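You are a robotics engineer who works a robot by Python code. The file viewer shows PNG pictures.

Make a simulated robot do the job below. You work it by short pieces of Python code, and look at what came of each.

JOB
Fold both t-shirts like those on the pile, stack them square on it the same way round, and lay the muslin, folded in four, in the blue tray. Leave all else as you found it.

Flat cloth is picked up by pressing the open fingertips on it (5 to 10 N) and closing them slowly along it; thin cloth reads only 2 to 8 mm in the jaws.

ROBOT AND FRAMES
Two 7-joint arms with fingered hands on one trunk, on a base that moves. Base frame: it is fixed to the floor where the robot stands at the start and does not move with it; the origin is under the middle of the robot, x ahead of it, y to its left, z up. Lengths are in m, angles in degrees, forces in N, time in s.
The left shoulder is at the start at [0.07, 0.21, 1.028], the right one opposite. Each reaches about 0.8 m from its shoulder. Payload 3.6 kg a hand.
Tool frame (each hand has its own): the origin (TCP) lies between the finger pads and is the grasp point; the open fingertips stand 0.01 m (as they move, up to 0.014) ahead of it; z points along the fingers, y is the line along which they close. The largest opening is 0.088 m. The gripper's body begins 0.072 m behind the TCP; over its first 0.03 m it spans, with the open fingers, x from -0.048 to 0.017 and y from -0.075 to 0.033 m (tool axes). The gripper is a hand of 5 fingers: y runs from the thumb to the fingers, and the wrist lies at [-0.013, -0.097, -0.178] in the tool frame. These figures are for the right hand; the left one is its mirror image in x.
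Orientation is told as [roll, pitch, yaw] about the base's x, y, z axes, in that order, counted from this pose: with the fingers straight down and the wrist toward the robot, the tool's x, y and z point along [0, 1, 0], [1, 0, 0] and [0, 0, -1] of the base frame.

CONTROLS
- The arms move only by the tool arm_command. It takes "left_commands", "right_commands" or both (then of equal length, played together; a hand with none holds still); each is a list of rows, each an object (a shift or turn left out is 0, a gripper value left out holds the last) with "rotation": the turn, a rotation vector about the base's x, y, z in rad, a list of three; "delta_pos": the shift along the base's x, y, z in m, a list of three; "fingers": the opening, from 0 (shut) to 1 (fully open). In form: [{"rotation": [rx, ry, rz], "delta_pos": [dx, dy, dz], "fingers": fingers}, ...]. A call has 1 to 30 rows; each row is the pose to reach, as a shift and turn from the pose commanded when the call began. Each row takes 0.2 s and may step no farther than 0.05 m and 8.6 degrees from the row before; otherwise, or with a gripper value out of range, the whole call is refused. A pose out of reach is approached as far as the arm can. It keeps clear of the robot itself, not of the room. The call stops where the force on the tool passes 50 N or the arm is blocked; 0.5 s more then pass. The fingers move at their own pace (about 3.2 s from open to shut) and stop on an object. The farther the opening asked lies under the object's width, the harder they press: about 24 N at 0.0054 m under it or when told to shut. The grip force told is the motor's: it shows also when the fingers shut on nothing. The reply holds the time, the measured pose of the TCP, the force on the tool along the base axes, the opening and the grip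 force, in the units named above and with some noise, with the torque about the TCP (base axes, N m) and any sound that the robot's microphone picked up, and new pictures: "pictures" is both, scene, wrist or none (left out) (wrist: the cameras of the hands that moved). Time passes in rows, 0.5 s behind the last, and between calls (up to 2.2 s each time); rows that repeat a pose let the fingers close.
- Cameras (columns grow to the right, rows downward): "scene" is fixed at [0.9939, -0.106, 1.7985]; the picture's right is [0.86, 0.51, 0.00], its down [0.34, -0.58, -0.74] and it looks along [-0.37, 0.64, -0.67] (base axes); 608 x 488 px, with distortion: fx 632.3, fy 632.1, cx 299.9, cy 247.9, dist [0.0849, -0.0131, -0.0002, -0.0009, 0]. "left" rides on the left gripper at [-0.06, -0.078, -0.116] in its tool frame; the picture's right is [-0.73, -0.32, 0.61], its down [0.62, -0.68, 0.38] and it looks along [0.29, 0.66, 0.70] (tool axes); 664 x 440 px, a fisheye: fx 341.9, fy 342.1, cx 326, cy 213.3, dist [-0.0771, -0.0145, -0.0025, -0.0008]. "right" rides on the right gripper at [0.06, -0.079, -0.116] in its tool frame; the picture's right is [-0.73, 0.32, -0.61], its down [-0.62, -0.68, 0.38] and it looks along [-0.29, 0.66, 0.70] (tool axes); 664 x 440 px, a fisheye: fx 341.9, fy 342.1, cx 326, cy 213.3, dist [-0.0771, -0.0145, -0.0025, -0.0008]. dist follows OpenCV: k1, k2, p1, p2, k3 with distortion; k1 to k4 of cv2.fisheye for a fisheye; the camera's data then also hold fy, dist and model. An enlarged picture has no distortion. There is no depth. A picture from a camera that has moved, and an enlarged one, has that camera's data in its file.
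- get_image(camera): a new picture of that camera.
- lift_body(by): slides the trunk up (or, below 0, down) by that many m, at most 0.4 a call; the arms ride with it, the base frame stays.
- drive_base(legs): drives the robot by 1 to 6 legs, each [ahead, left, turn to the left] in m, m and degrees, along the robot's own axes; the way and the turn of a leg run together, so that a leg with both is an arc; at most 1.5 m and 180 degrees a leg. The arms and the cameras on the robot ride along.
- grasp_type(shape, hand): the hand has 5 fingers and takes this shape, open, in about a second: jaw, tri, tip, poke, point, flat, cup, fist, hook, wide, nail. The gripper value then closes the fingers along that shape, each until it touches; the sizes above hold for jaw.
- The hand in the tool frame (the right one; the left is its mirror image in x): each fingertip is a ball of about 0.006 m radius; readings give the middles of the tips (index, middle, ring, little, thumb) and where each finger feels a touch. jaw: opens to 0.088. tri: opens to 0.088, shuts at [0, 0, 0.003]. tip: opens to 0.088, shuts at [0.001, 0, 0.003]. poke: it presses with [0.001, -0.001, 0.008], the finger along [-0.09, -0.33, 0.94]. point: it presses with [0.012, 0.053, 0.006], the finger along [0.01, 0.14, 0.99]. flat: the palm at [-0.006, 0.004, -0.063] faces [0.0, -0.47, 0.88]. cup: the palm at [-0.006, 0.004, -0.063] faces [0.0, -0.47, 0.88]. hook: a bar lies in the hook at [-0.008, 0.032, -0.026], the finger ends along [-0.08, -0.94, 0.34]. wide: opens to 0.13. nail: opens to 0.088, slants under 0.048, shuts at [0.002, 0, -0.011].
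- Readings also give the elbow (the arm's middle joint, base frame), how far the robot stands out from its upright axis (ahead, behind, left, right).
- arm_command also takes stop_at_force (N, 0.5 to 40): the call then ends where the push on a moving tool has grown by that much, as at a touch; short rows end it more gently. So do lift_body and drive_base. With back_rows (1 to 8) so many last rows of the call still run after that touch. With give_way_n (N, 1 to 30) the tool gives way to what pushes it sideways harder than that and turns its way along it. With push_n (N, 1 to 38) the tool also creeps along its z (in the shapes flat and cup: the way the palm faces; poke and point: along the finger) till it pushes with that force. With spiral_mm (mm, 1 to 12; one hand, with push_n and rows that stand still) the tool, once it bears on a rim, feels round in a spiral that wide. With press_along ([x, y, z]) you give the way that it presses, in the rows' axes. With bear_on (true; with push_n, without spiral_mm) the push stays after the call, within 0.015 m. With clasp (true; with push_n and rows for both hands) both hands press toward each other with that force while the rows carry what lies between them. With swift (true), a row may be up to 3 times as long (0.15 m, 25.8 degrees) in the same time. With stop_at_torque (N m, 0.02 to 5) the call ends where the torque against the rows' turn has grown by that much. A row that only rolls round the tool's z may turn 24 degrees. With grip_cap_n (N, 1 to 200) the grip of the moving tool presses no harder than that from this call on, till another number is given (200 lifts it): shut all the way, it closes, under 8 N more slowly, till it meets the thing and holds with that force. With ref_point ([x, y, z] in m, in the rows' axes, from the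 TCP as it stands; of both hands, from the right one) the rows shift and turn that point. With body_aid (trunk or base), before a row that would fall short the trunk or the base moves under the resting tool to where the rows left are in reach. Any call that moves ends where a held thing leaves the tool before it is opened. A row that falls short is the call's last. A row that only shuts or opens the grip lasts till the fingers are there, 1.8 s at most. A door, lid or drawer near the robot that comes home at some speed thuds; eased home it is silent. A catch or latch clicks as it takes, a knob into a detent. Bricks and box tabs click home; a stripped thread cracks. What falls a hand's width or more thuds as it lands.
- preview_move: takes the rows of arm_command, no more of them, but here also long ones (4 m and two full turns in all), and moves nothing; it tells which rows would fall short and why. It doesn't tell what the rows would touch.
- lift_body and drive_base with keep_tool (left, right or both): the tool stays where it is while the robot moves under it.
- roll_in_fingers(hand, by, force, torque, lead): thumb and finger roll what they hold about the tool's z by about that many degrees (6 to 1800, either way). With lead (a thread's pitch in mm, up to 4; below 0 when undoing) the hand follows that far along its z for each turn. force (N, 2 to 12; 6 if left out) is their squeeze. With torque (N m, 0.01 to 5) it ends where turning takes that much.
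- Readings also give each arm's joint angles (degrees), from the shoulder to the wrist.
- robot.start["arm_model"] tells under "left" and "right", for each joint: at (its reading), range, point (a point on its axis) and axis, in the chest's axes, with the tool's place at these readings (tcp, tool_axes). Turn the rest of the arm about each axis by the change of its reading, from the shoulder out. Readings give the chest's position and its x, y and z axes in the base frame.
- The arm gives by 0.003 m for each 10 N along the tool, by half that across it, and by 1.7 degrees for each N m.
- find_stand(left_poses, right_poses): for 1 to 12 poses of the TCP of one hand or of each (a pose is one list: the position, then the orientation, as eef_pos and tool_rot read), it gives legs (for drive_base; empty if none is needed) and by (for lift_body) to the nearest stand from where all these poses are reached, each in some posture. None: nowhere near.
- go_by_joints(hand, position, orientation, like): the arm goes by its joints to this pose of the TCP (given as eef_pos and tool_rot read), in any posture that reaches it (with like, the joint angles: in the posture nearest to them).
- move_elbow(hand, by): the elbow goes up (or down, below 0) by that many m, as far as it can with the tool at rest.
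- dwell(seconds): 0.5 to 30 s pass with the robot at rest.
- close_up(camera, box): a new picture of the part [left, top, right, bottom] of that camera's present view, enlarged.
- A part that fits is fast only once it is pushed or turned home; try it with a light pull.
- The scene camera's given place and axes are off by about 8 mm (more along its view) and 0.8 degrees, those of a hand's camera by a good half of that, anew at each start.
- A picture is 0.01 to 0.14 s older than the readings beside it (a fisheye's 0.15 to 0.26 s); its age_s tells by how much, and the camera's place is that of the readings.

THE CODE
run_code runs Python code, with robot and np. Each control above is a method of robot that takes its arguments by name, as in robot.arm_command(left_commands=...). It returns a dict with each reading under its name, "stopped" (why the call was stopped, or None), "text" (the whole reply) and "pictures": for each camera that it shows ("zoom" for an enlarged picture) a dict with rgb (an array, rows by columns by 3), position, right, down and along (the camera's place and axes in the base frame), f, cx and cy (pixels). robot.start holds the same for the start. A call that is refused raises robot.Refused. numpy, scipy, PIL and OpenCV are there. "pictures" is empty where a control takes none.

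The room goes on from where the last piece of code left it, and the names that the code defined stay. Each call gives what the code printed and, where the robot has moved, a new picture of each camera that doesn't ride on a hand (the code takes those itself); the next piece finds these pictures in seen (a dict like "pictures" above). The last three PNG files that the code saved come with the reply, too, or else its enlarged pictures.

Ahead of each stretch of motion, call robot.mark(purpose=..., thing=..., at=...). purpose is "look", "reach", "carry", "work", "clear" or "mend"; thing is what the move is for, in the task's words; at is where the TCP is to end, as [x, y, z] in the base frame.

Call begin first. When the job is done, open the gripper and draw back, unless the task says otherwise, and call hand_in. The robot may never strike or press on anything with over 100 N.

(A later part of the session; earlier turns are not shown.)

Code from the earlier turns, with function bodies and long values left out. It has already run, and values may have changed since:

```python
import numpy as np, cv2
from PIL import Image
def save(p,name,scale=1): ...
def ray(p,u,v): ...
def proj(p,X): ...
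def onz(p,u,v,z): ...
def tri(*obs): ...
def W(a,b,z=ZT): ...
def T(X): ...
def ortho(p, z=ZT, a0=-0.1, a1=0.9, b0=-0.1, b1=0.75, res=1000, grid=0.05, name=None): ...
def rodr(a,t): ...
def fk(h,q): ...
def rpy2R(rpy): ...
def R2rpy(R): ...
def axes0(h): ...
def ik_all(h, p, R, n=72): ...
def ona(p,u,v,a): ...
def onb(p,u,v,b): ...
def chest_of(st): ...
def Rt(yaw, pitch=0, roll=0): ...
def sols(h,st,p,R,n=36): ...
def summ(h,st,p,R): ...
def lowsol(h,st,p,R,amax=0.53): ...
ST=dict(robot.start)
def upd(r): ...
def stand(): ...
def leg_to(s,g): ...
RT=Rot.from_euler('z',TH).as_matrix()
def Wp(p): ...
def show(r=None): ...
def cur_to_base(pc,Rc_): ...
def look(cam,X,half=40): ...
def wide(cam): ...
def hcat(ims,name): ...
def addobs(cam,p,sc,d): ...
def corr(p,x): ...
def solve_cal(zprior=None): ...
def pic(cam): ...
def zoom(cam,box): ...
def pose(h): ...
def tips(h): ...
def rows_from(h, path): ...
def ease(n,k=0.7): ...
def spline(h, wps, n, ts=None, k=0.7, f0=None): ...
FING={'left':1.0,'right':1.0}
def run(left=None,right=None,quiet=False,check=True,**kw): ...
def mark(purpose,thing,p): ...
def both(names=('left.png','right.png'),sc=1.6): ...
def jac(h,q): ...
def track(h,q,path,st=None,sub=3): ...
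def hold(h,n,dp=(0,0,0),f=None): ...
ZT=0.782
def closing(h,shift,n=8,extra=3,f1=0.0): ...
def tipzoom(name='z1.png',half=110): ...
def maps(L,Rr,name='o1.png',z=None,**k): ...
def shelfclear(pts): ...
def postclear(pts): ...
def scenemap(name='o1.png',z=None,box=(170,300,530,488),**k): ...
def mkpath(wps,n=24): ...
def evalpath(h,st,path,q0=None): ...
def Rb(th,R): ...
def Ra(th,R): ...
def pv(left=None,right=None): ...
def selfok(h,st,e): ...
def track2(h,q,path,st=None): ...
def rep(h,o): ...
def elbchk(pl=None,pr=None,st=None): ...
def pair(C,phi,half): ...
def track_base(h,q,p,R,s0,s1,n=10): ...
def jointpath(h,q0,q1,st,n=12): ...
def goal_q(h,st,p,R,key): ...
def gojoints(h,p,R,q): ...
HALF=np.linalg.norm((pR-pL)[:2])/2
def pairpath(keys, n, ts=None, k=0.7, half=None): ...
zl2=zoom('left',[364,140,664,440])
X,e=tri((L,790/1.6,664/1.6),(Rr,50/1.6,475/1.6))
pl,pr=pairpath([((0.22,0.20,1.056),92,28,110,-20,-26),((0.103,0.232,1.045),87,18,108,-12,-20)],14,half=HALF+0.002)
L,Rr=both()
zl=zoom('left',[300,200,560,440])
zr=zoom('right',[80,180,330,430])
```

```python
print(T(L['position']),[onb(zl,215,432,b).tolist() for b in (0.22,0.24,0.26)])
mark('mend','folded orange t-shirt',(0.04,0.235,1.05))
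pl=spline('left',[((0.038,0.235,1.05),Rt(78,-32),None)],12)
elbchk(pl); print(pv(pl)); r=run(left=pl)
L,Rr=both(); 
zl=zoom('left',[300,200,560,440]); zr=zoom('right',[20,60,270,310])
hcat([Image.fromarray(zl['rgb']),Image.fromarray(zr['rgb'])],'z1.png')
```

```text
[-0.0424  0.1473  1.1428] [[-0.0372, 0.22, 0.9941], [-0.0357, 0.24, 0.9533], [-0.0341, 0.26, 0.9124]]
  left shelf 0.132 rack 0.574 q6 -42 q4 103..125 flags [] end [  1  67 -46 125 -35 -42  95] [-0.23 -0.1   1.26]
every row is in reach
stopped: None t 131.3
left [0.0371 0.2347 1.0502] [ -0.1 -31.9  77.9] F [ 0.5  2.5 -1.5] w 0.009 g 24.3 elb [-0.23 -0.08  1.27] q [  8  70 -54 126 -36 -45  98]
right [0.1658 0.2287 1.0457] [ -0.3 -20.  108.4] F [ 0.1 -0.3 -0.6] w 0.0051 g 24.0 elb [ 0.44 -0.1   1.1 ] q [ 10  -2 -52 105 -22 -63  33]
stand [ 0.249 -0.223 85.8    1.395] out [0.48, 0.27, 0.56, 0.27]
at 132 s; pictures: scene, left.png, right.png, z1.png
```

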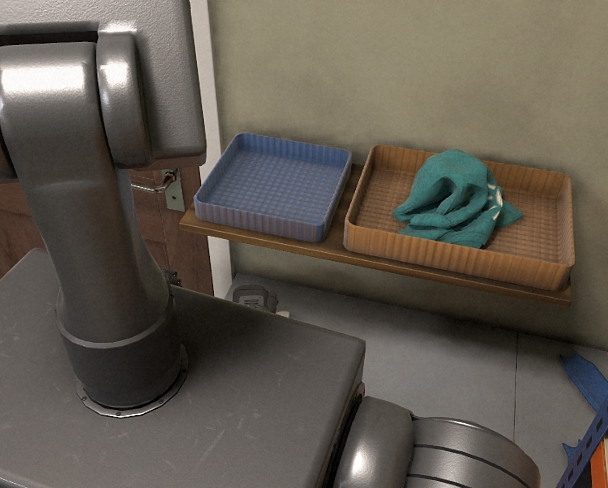

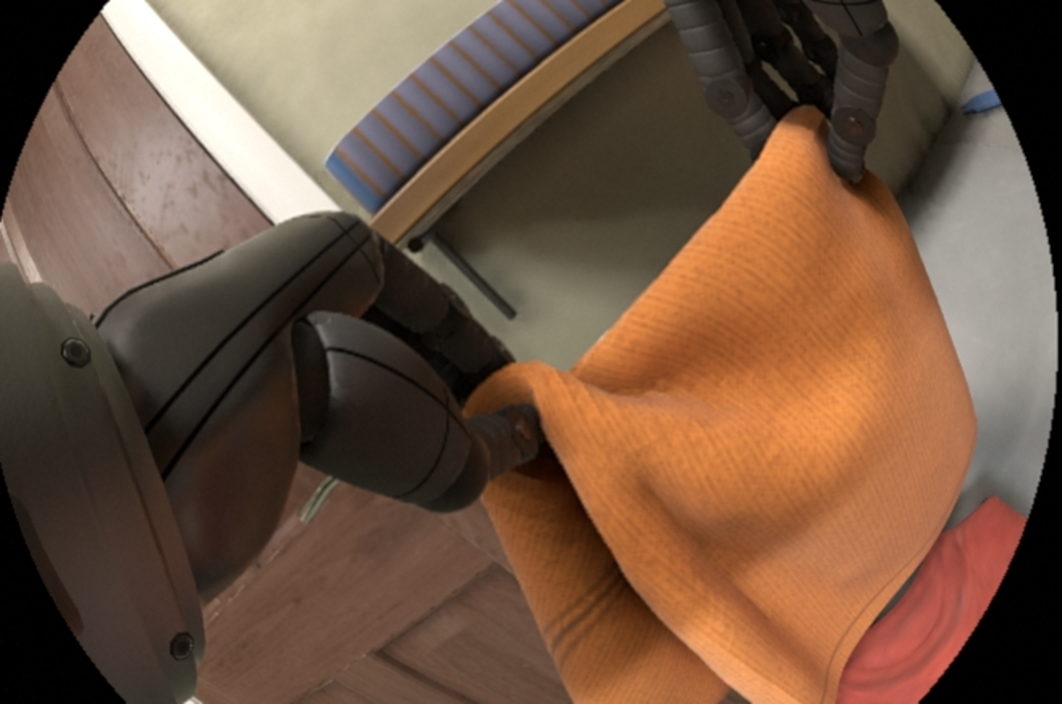

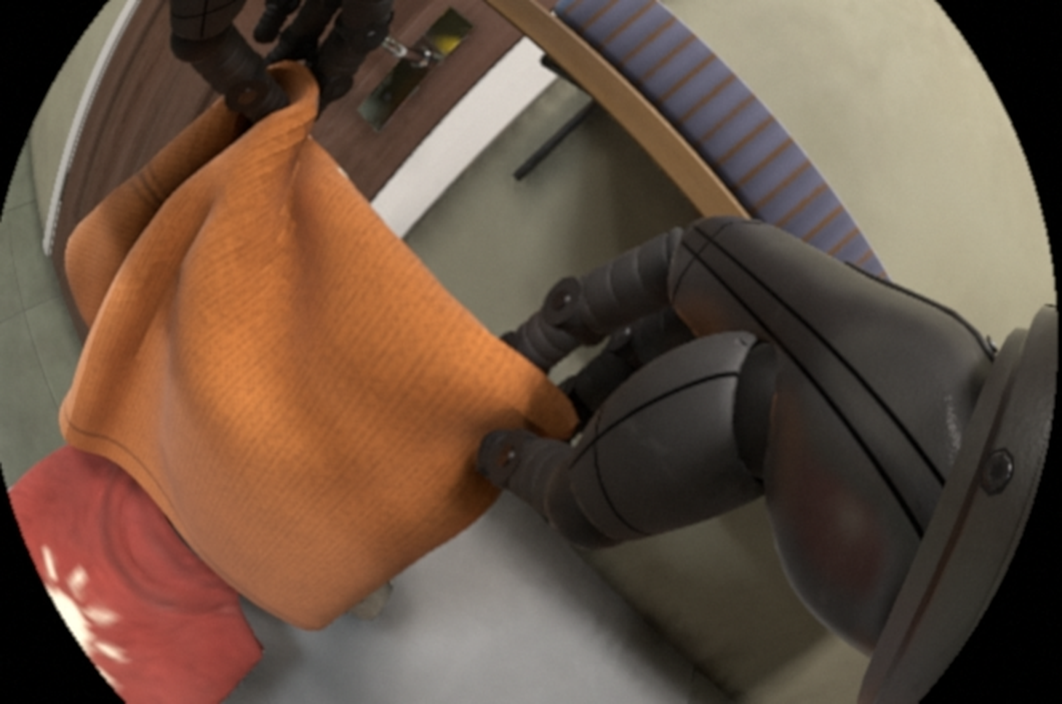

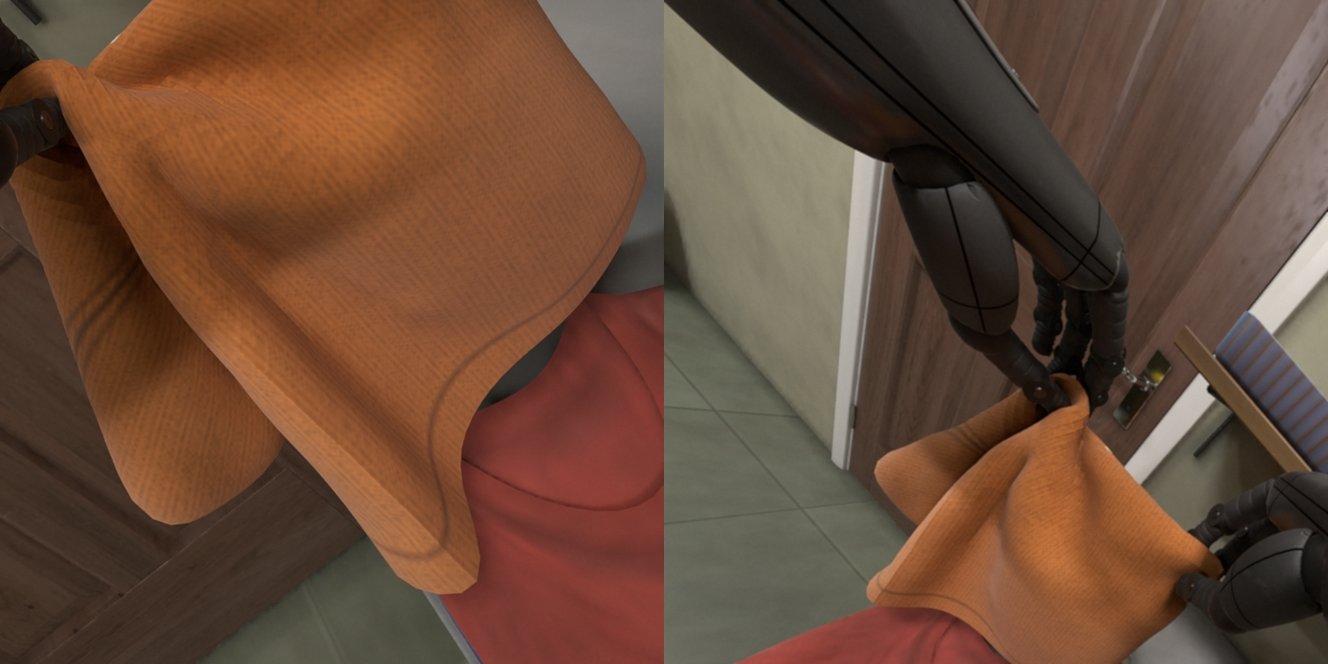

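```python
mark('mend','orange t-shirt',(0.41,0.215,0.82))
pl,pr=pairpath([((0.22,0.15,1.05),89,72,106,-32,-26),((0.345,0.05,1.0),90,66,104,-32,-32)],14)
elbchk(pl,pr); print(pv(pl,pr))
r=run(left=pl,right=pr)
pl,pr=pairpath([((0.347,0.068,0.962),90,66,104,-28,-28),((0.348,0.15,0.885),90,64,104,-14,-14),((0.348,0.222,0.818),90,62,104,-3,-3)],16,ts=[0.2,0.62,1])
elbchk(pl,pr); print(pv(pl,pr))
r=run(left=pl,right=pr)
L,Rr=both(); maps(L,Rr,a0=0.12,a1=0.55,b0=-0.05,b1=0.35,res=1600,z=ZT+0.012)
```

```text
left shelf 0.221 rack 0.401 q6 -63 q4 124..136 flags [] end [ -3  32 -78 124 -62 -63  77] [-0.09 -0.14  1.12]
  right shelf 0.204 rack 0.000 q6 -65 q4 106..135 flags [] end [-39  45 -32 131 -66 -31  83] [ 0.66 -0.31  1.2 ]
every row is in reach
stopped: stopped in row 10 (right hand): the arm was blocked (forearm on something outside); the commanded pose is now the measured one t 134.2
left [0.1815 0.1318 1.0456] [ -0.1 -32.   70.8] F [-0.5  1.6 -2.1] w 0.009 g 24.1 elb [-0.17 -0.1   1.18] q [  2  49 -67 135 -47 -61  79]
right [0.3071 0.1303 1.0477] [  0.7 -27.1 104.9] F [ 0.8 -1.3 -1.1] w 0.0049 g 23.6 elb [ 0.58 -0.23  1.12] q [-14  27 -45 133 -30 -51  43]
stand [ 0.249 -0.223 85.8    1.397] out [0.39, 0.27, 0.5, 0.4]
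  left shelf 0.224 rack 0.378 q6 -61 q4 70..133 flags [] end [ 27  16 -76  70  -5 -38  60] [0.   0.01 1.13]
  right shelf 0.232 rack 0.000 q6 -48 q4 78..133 flags [] end [ 15  28 -56  78   2 -33  44] [ 0.6  -0.09  1.13]
every row is in reach
stopped: stopped in row 2 (right hand): the arm was blocked; the commanded pose is now the measured one t 135.4
left [0.185  0.1286 1.0425] [  0.  -32.   70.4] F [ 0.   2.  -1.9] w 0.009 g 24.1 elb [-0.16 -0.1   1.17] q [  2  48 -67 135 -47 -61  78]
right [0.3086 0.1285 1.0471] [  0.6 -27.5 105. ] F [ 1.  -2.1 -0.9] w 0.0049 g 24.6 elb [ 0.58 -0.23  1.12] q [-14  28 -44 134 -31 -50  44]
stand [ 0.249 -0.223 85.8    1.397] out [0.39, 0.27, 0.5, 0.4]
at 136 s; pictures: scene, left.png, right.png, o1.png
```

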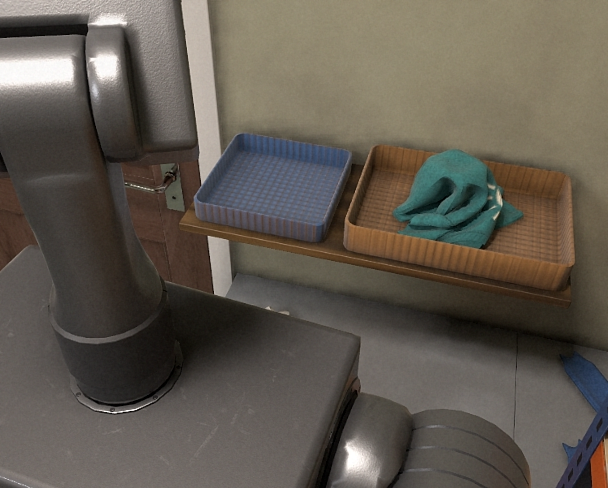

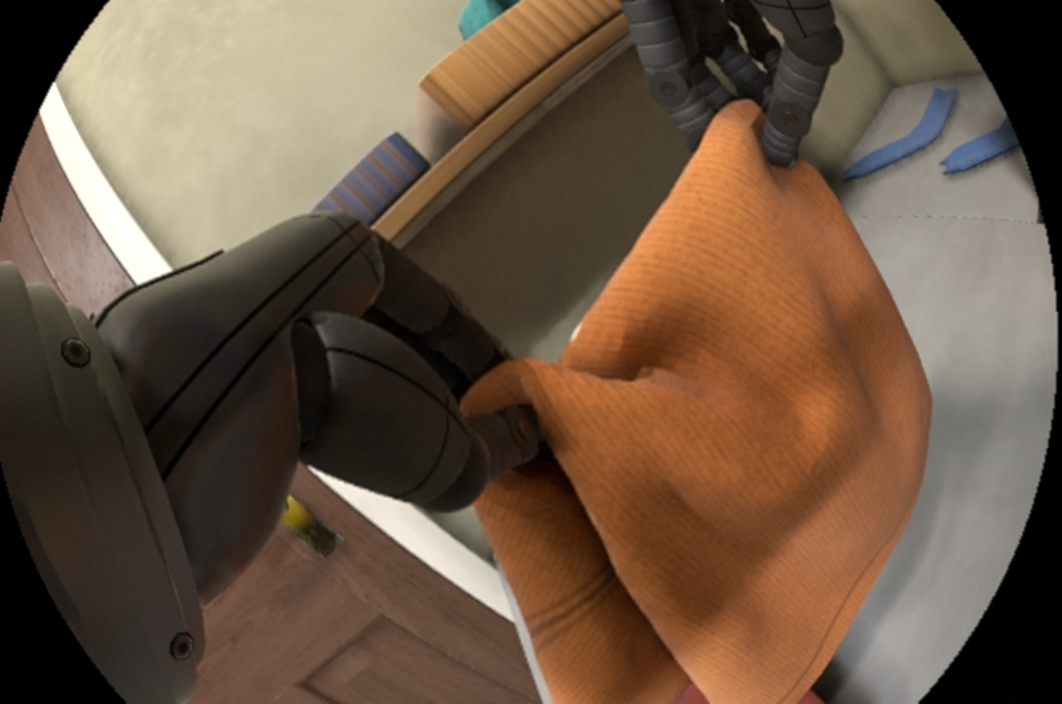

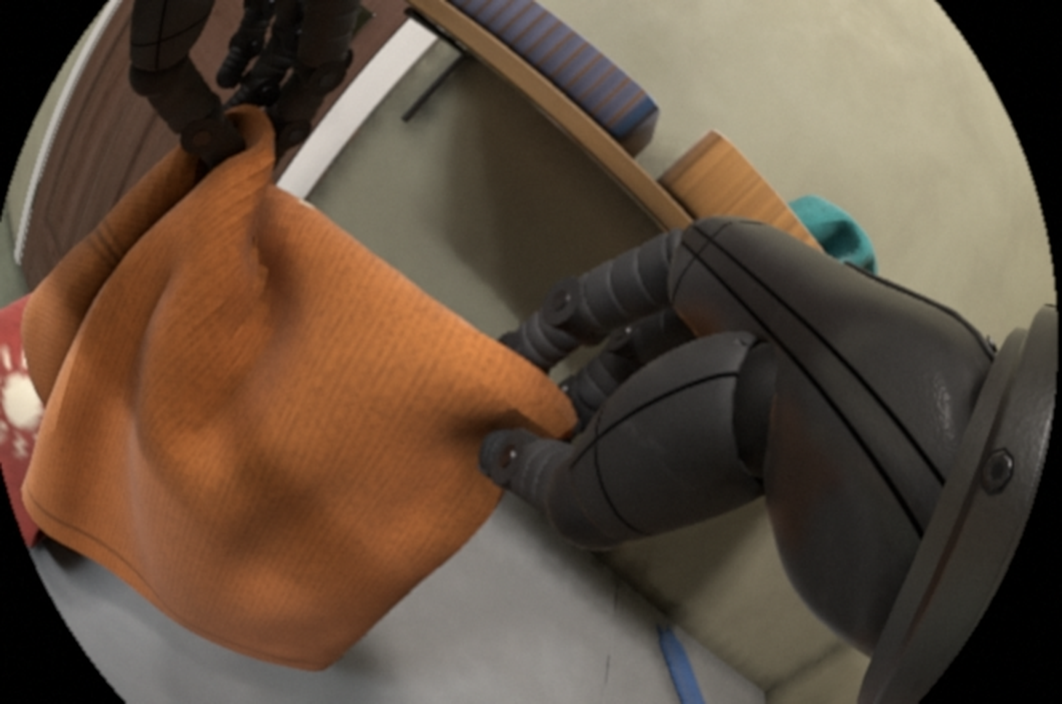

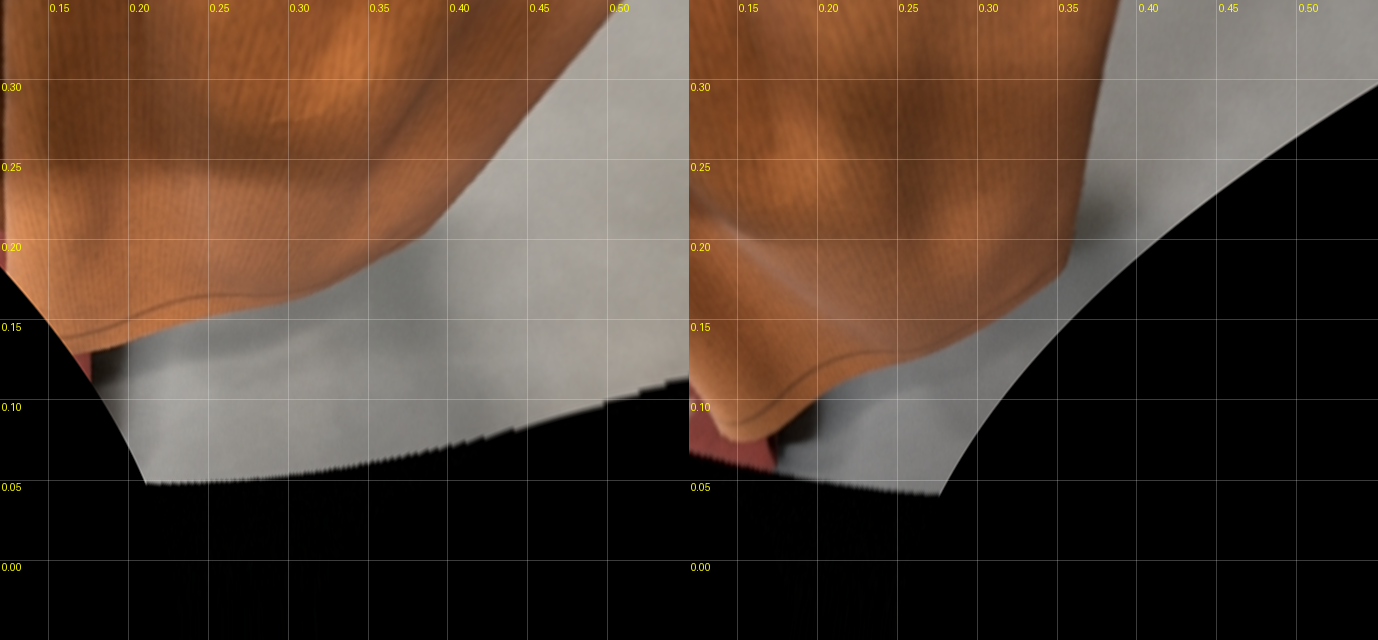

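```python
mark('mend','orange t-shirt',pose('right')[0])
print([(int(x[0]),np.round(x[2],3).tolist(),int(x[1][5]),bool(selfok('right',stand(),x[2]))) for x in sols('right',stand(),*pose('right'),72) if x[1][5]<0 and x[2][2]<1.13])
r=upd(robot.move_elbow(hand='right',by=-0.03)); show(r)
def run(left=None,right=None,quiet=False,check=True,rack=0.075,shelf=0.062,ok_stop=False,**kw):
    a={}
    for h,pa in(('left',left),('right',right)):
        if pa is None: continue
        a[h+'_commands']=rows_from(h,pa)
        Rl=pose(h)[1]; o=track2(h,ST[h+'_joint angles'],[(p,Rl if R is None else R,f) for p,R,f in pa])
        rc=min(postclear(x[1]) for x in o); sc=min(shelfclear(x[1]) for x in o); fl=[x[3] for x in o if x[3]]
        if rc<rack or sc<shelf or (h=='right' and fl and check and not kw.pop('allow_flags',False)):
            rep(h,o); raise RuntimeError('clearance gate: '+h)
    kw.pop('allow_flags',None)
    if check:
        t=robot.preview_move(**a)['text']
        if 'every row is in reach' not in t or 'fall short' in t:
            print('PREVIEW:',t[:600]); raise RuntimeError('preview')
    r=upd(robot.arm_command(**a,**kw))
    for h,pa in(('left',left),('right',right)):
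        if pa is not None:
            fs=[x[2] for x in pa if x[2] is not None]
            if fs: FING[h]=fs[-1]
    if not quiet or r.get('stopped'): show(r)
    snd=[l for l in r['text'].split('\n') if 'sound' in l or 'heard' in l]
    if snd: print(snd)
    if r.get('stopped') and not ok_stop: raise RuntimeError('stopped')
    return r
zz=zoom('left',[364,140,664,440]); save(zz,'z1.png',1.5)
zz2=zoom('right',[0,0,300,300]); save(zz2,'z2.png',1.5)
```

```text
[(-55, [0.62, -0.173, 1.13], -58, True), (-49, [0.607, -0.192, 1.124], -55, True), (-45, [0.594, -0.209, 1.119], -53, True), (-40, [0.579, -0.226, 1.116], -50, True), (-35, [0.562, -0.242, 1.113], -48, True), (-29, [0.545, -0.257, 1.112], -46, True), (-24, [0.526, -0.27, 1.112], -44, True), (-20, [0.507, -0.282, 1.113], -42, True), (-15, [0.487, -0.293, 1.115], -40, True), (-10, [0.466, -0.302, 1.118], -39, True), (-4, [0.445, -0.309, 1.123], -38, False), (0, [0.424, -0.315, 1.128], -37, False)]
stopped: None t 136.8
left [0.1846 0.1291 1.0426] [  0.1 -31.9  70.5] F [ 0.1  2.1 -2.3] w 0.009 g 24.0 elb [-0.16 -0.1   1.17] q [  2  48 -67 135 -47 -61  78]
right [0.3086 0.1284 1.047 ] [  0.6 -27.5 105. ] F [ 1.1 -1.9 -1. ] w 0.0049 g 23.7 elb [ 0.58 -0.23  1.12] q [-14  28 -44 134 -31 -50  44]
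stand [ 0.249 -0.223 85.8    1.397] out [0.39, 0.27, 0.5, 0.4]
at 138 s; pictures: scene, z1.png, z2.png
```

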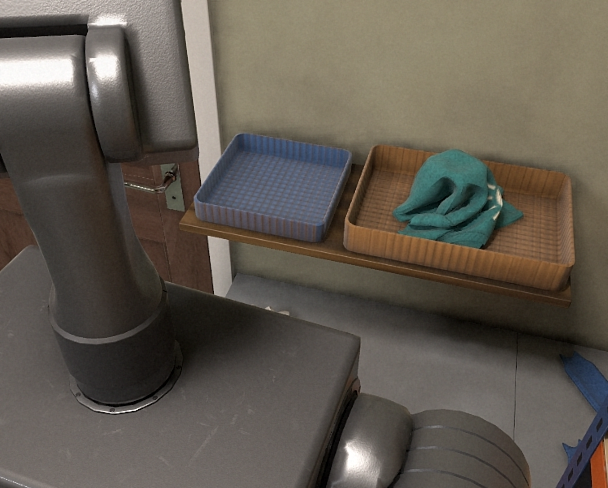

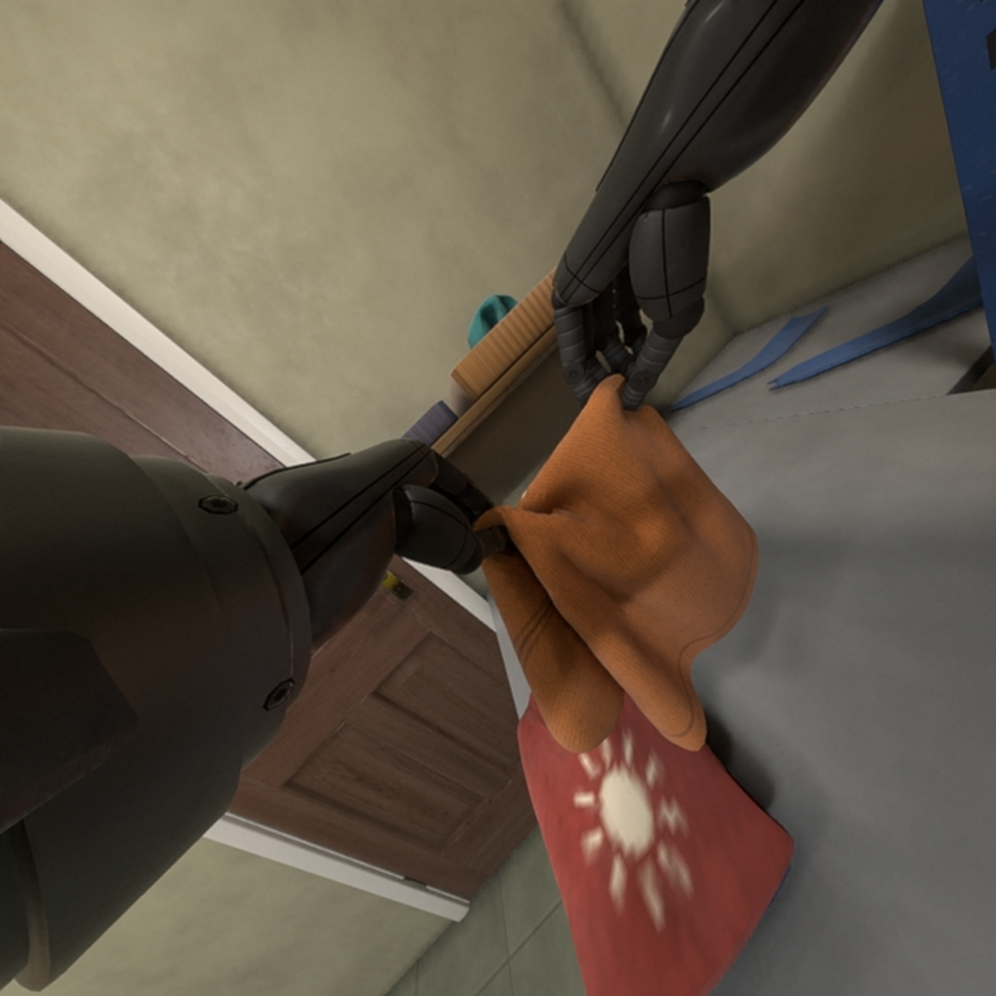

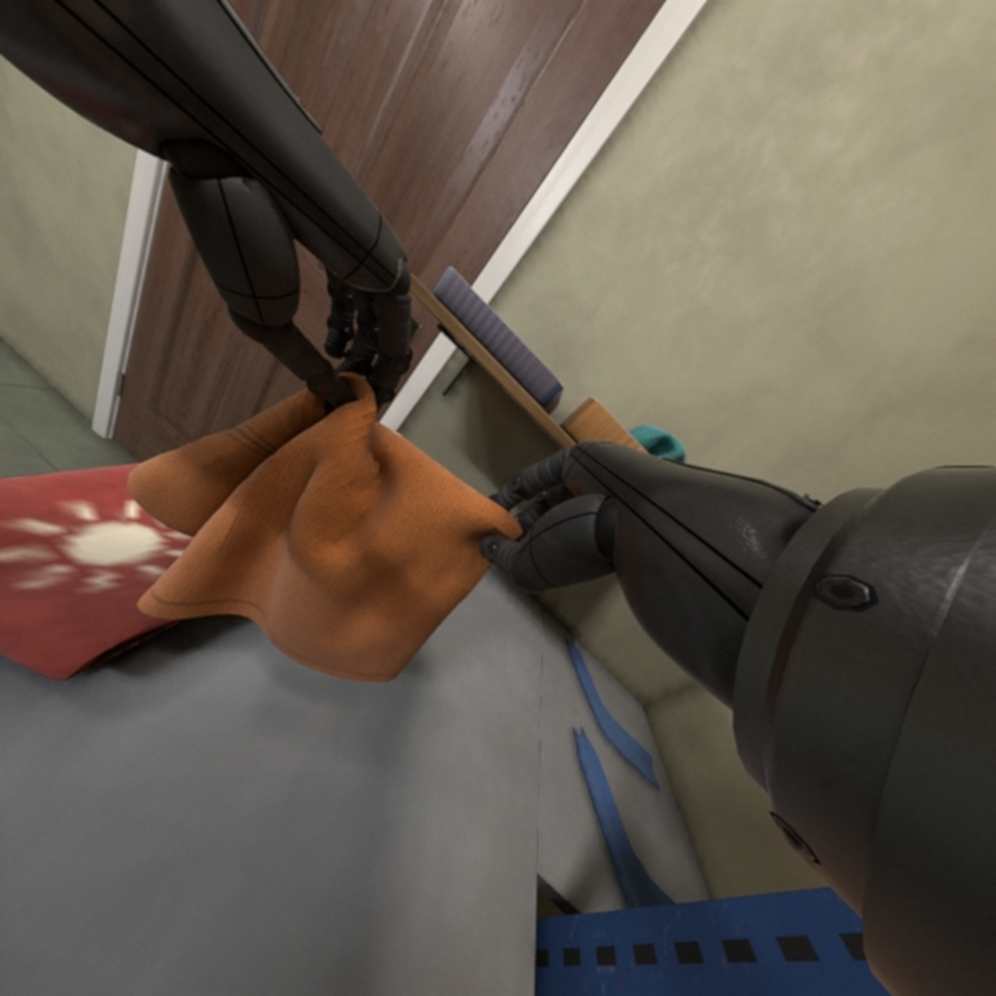

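```python
G=(0.197,-0.265,88)
mark('mend','orange t-shirt',(0.245,0.088,1.047))
r=upd(robot.drive_base(legs=[leg_to(stand(),G)])); show(r)
def plan_lay(ac):
    pl,pr=pairpath([((ac-0.03,0.065,1.03),90,68,100,-32,-32),((ac,0.055,1.0),90,66,100,-32,-32),((ac,0.07,0.962),90,66,100,-28,-28),((ac,0.15,0.885),90,64,100,-14,-14),((ac,0.222,0.818),90,62,100,-3,-3)],26,ts=[0.25,0.38,0.5,0.77,1])
    return pl,pr
pl,pr=plan_lay(0.335); elbchk(pl,pr)
for x in sols('right',stand(),*pose('right'),72):
    if x[1][5]<0 and -30<=x[0]<=-5: print(int(x[0]),np.round(x[1]),np.round(x[2],3),selfok('right',stand(),x[2])); rep('right',track2('right',x[1],pr))
```

```text
stopped: None t 139.7
left [0.1227 0.0854 1.0429] [  0.3 -31.8  72.7] F [-0.4  2.3 -1.8] w 0.009 g 24.2 elb [-0.22 -0.16  1.17] q [  2  48 -67 135 -47 -61  78]
right [0.2472 0.0903 1.0466] [  0.9 -27.7 107.1] F [ 1.2 -1.3 -0.8] w 0.0049 g 23.8 elb [ 0.53 -0.26  1.12] q [-14  27 -44 133 -31 -50  44]
stand [ 0.197 -0.266 88.3    1.397] out [0.39, 0.27, 0.49, 0.41]
  left shelf 0.224 rack 0.390 q6 -64 q4 50..134 flags [] end [ 33   2 -77  50   1 -32  54] [ 0.01 -0.02  1.14]
  right shelf 0.233 rack 0.020 q6 -49 q4 71..136 flags [] end [ 20  31 -55  71   7 -29  46] [ 0.55 -0.1   1.14]
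-29 [-21.  20. -37. 133. -26. -46.  32.] [ 0.497 -0.288  1.113] True
  right shelf 0.233 rack 0.048 q6 -45 q4 71..136 flags [] end [ 15  27 -46  71   9 -30  35] [ 0.54 -0.11  1.13]
-24 [-23.  16. -34. 133. -23. -44.  26.] [ 0.479 -0.302  1.113] True
  right shelf 0.233 rack 0.061 q6 -43 q4 71..136 flags [] end [ 13  25 -41  71  10 -30  29] [ 0.53 -0.12  1.12]
-20 [-26.  13. -31. 133. -20. -42.  19.] [ 0.46  -0.314  1.113] True
  right shelf 0.233 rack 0.075 q6 -41 q4 71..136 flags [] end [ 11  23 -36  71  11 -31  23] [ 0.52 -0.13  1.12]
-15 [-28.   9. -28. 133. -17. -40.  13.] [ 0.44  -0.325  1.115] True
  right shelf 0.233 rack 0.090 q6 -39 q4 71..136 flags [] end [  9  20 -30  71  12 -32  17] [ 0.5  -0.14  1.11]
-10 [-30.   5. -26. 133. -14. -39.   6.] [ 0.419 -0.335  1.118] True
  right shelf 0.233 rack 0.107 q6 -38 q4 71..136 flags [] end [  7  17 -25  71  13 -32  10] [ 0.49 -0.14  1.11]
at 140 s; pictures: scene
```

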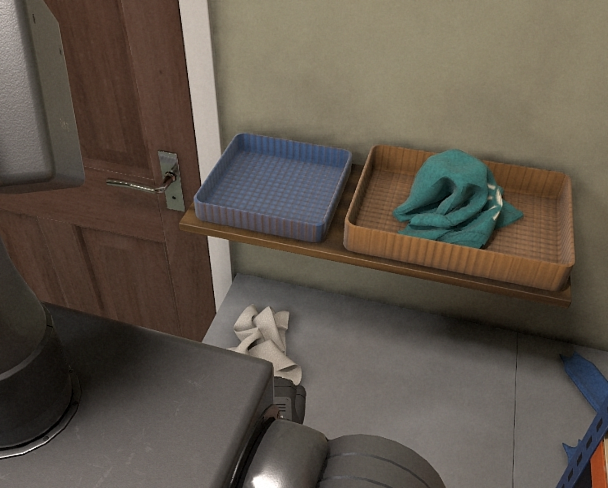

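```python
p,R=pose('right'); so=[x for x in sols('right',stand(),p,R,180) if x[1][5]<0]; x=min(so,key=lambda x:abs(x[0]+8))
mark('mend','orange t-shirt',p)
gojoints('right',p,R,x[1])
pl,pr=plan_lay(0.335); elbchk(pl,pr)
mark('mend','orange t-shirt',pr[-1][0])
r=run(left=pl,right=pr)
L,Rr=both(); maps(L,Rr,a0=0.12,a1=0.55,b0=-0.05,b1=0.35,res=1600,z=ZT+0.012)
```

```text
stopped: None t 141.3
left [0.1213 0.0844 1.0432] [  0.2 -31.9  72.8] F [ 0.2  1.9 -1.8] w 0.009 g 23.9 elb [-0.22 -0.16  1.17] q [  2  48 -67 135 -47 -61  78]
right [0.2471 0.0897 1.0465] [  0.9 -27.5 107.2] F [ 0.1 -0.8 -1. ] w 0.0049 g 24.0 elb [ 0.41 -0.34  1.12] q [-31   4 -25 134 -12 -39   3]
stand [ 0.197 -0.266 88.3    1.396] out [0.39, 0.27, 0.49, 0.28]
  left shelf 0.224 rack 0.391 q6 -64 q4 51..134 flags [] end [ 33   2 -77  51   1 -32  54] [ 0.01 -0.02  1.14]
  right shelf 0.233 rack 0.113 q6 -38 q4 72..136 flags [] end [  7  16 -22  72  13 -33   7] [ 0.49 -0.14  1.1 ]
stopped: None t 148.1
left [0.2722 0.2228 0.8175] [ 0.1 -3.1 62.2] F [ 0.9  0.1 -0.1] w 0.0088 g 23.2 elb [ 0.01 -0.02  1.14] q [ 32   2 -75  52   0 -33  54]
right [0.3982 0.2223 0.8183] [-0.2 -3.3 99.7] F [ 0.5 -0.4 -0.1] w 0.0048 g 24.2 elb [ 0.5  -0.14  1.11] q [  7  19 -28  72  11 -32  15]
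stand [ 0.197 -0.266 88.3    1.397] out [0.54, 0.27, 0.27, 0.37]
at 148 s; pictures: scene, left.png, right.png, o1.png
```

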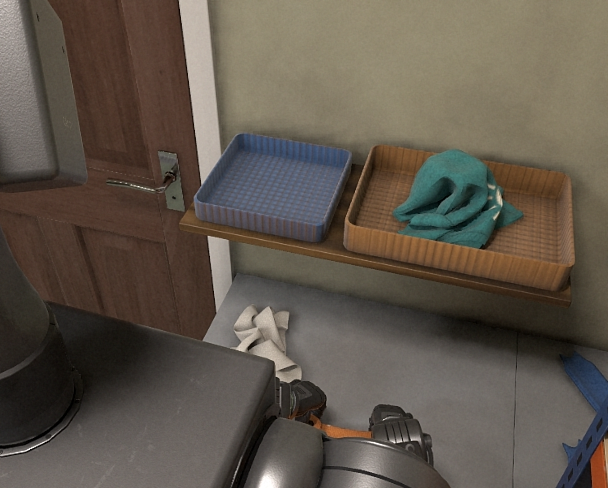

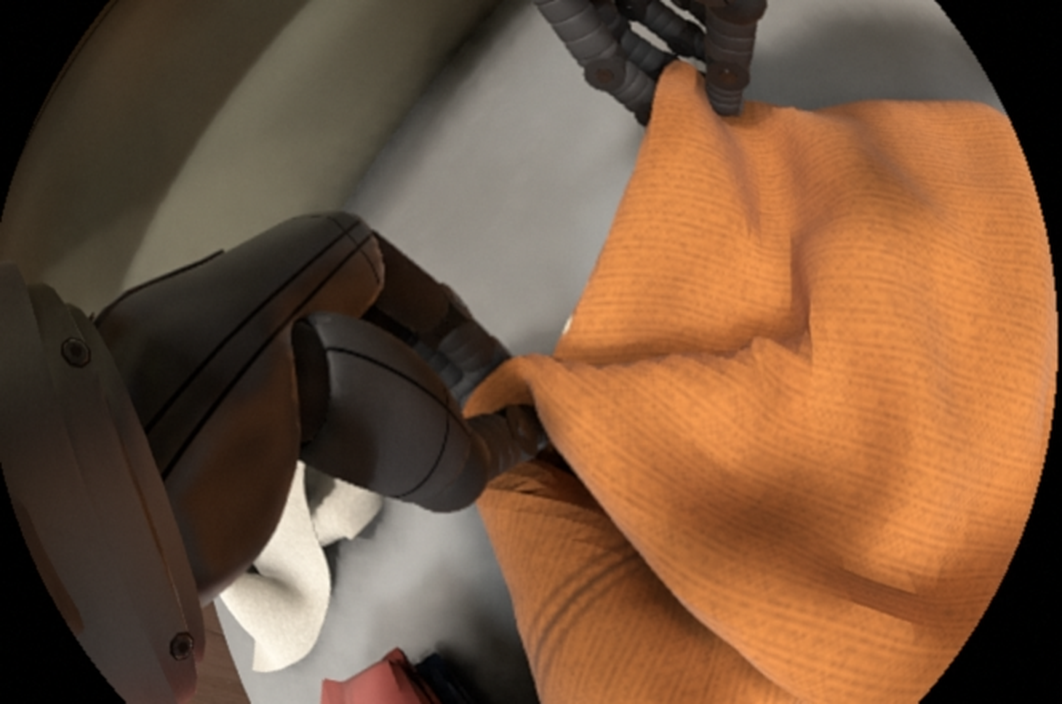

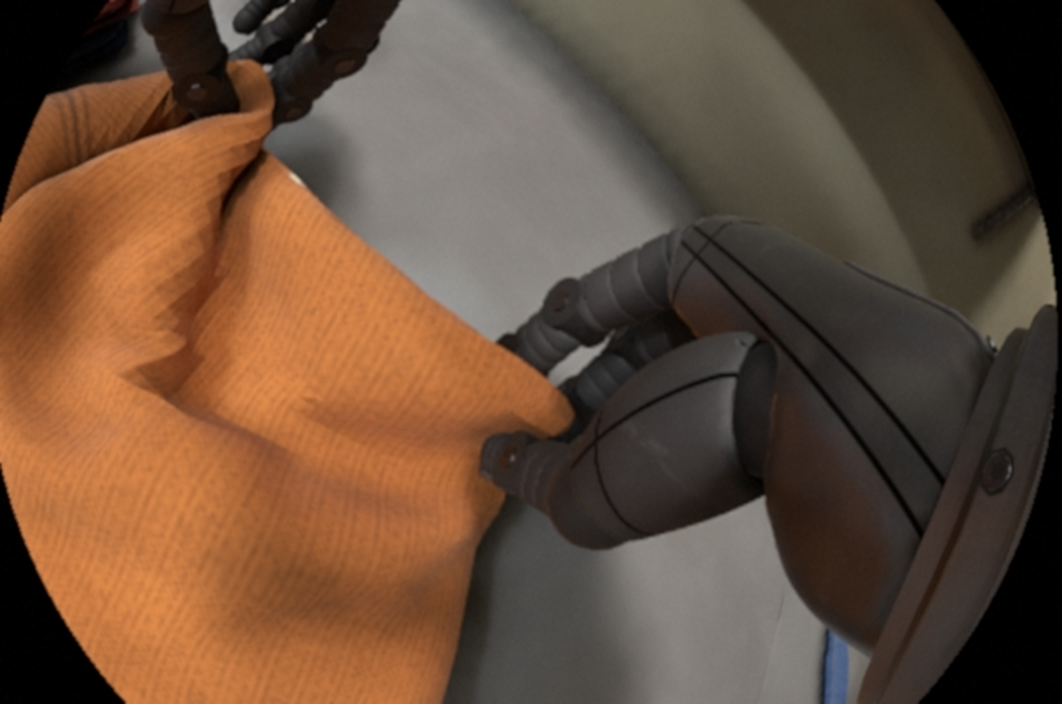

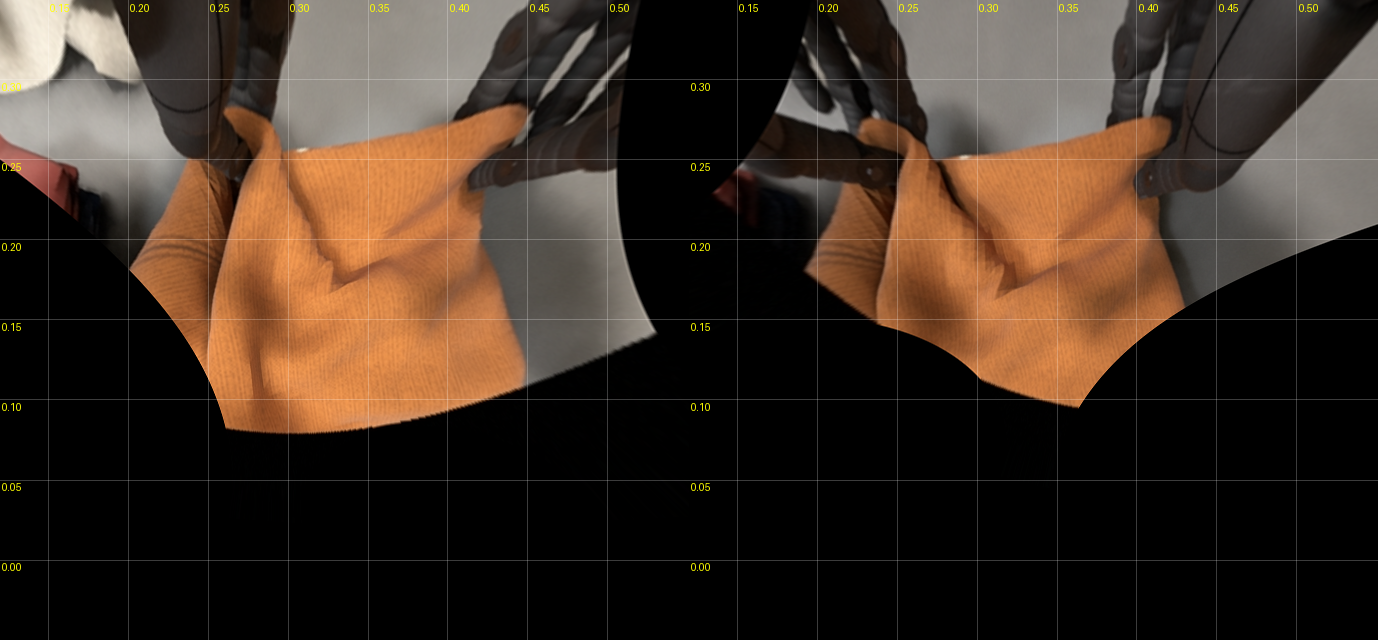

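```python
def wideL(): return zoom('left',[364,140,664,440])
def wideR(): return zoom('right',[0,140,300,440])
zl=wideL(); zr=wideR(); print(zl['f'],zr['f'])
maps(zl,zr,a0=0.1,a1=0.55,b0=-0.05,b1=0.35,res=1500,z=ZT+0.012)
```

```text
154.8 255.9
at 148 s; pictures: o1.png
```

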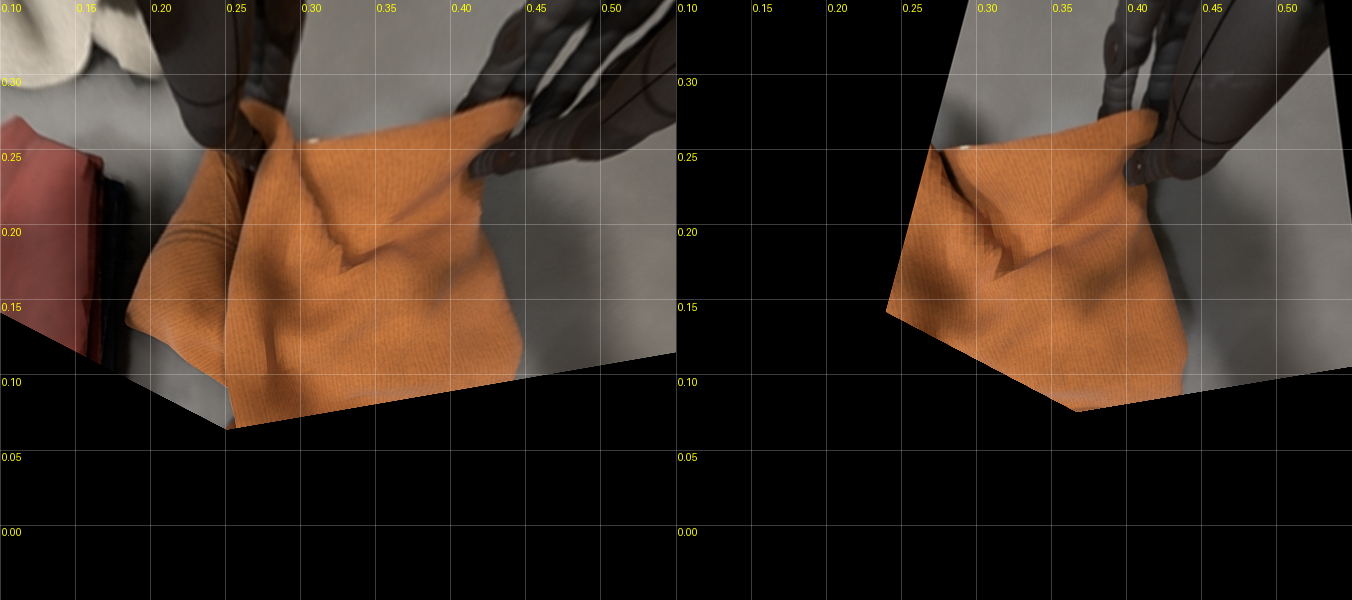

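```python
mark('mend','orange t-shirt',(0.41,0.06,0.90))
pl=spline('left',[((0.272,0.226,0.818),None,0.35),((0.272,0.21,0.875),Rt(68),0.35),((0.268,0.07,0.90),Rt(75),0.35)],16,ts=[0.28,0.55,1],k=0.4)
pr=spline('right',[((0.398,0.226,0.818),None,0.35),((0.40,0.21,0.875),Rt(102),0.35),((0.415,0.07,0.90),Rt(102),0.35)],16,ts=[0.28,0.55,1],k=0.4)
r=run(left=pl,right=pr)
L,Rr=both(); maps(L,Rr,a0=0.12,a1=0.55,b0=-0.05,b1=0.35,res=1600,z=ZT+0.012)
```

```text
right shelf 0.205 rack 0.043 q6 -49 q4 71..115 flags [] end [-21  35 -20 115   8 -47  23] [ 0.57 -0.28  1.15]
Traceback (most recent call last):
  File "code66", line 5, in <module>
    r=run(left=pl,right=pr)
  File "code62", line 13, in run
    rep(h,o); raise RuntimeError('clearance gate: '+h)
              ^^^^^^^^^^^^^^^^^^^^^^^^^^^^^^^^^^^^^^^^
RuntimeError: clearance gate: right
at 148 s; pictures: none, as the robot has not moved
```

```python
def tucked(p,R,st=None,margin=0.01):
    st=st or stand(); c,Rc=chest_of(st)
    so=[x for x in sols('right',st,p,R,180) if x[1][5]<0 and x[3]>4 and abs(x[0])<100 and selfok('right',st,x[2]-Rc[:,1]*(-margin))]
    return min(so,key=lambda x:x[2][0])
pl=spline('left',[((0.272,0.226,0.818),None,0.35),((0.272,0.215,0.87),Rt(68),0.35)],9,ts=[0.5,1],k=0.4)
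pr=spline('right',[((0.398,0.226,0.818),None,0.35),((0.40,0.215,0.87),Rt(102),0.35)],9,ts=[0.5,1],k=0.4)
r=run(left=pl,right=pr,quiet=True)
pg=(0.415,0.07,0.90); x=tucked(pg,Rt(102)); print(x[0],np.round(x[1]),x[2])
def gojoints(h,p,R,q):
    o=jointpath(h,ST[h+'_joint angles'],q,stand())
    if min(shelfclear(x[1]) for x in o)<0.075 or min(postclear(x[1]) for x in o)<0.075: raise RuntimeError('joint path gate')
    r=upd(robot.go_by_joints(hand=h,position=[float(x) for x in Wp(p)],orientation=[float(x) for x in R2rpy(RT@R)],like=[float(x) for x in q])); show(r)
    if r.get('stopped'): raise RuntimeError('stopped')
    return r
gojoints('right',pg,Rt(102),x[1])
r=run(left=spline('left',[((0.268,0.07,0.90),Rt(75),0.35)],7))
L,Rr=both(); maps(L,Rr,a0=0.12,a1=0.55,b0=-0.05,b1=0.35,res=1600,z=ZT+0.012)
```

```text
-2.0000000000000027 [-26.   4.   4. 115.  16. -54. -19.] [ 0.42821634 -0.31243267  1.10921916]
right joint path tcp [[0.4, 0.21, 0.87], [0.38, 0.19, 0.88], [0.37, 0.17, 0.88], [0.37, 0.14, 0.89], [0.38, 0.12, 0.89], [0.4, 0.09, 0.9]]
  right shelf 0.202 rack 0.091 q6 -54 q4 86..115 flags [] end [-26   4   4 115  16 -54 -19] [ 0.43 -0.31  1.11]
stopped: None t 152.5
left [0.2716 0.2149 0.8701] [-0.2  0.2 67.8] F [ 0.1  0.2 -0.1] w 0.0286 g 0.1 elb [-0.02 -0.01  1.14] q [ 33   7 -74  69   5 -50  55]
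right [0.4152 0.0708 0.9   ] [ 2.000e-01 -1.000e-01  1.021e+02] F [0.9 0.  0.4] w 0.0284 g 0.1 elb [ 0.43 -0.31  1.11] q [-26   5   3 116  16 -53 -18]
stand [ 0.197 -0.266 88.3    1.398] out [0.54, 0.27, 0.29, 0.29]
stopped: None t 154.4
left [0.2673 0.069  0.9007] [ 0.3  0.  74.9] F [-0.   0.3  0.1] w 0.0286 g 0.0 elb [-0.05 -0.09  1.11] q [ 17  14 -77  99 -14 -74  68]
right [0.4149 0.0702 0.9002] [ 1.000e-01 -1.000e-01  1.021e+02] F [ 0.9 -0.1  0.6] w 0.0284 g 0.1 elb [ 0.43 -0.31  1.11] q [-26   5   3 116  16 -54 -18]
stand [ 0.197 -0.266 88.3    1.398] out [0.4, 0.27, 0.31, 0.29]
at 154 s; pictures: scene, left.png, right.png, o1.png
```

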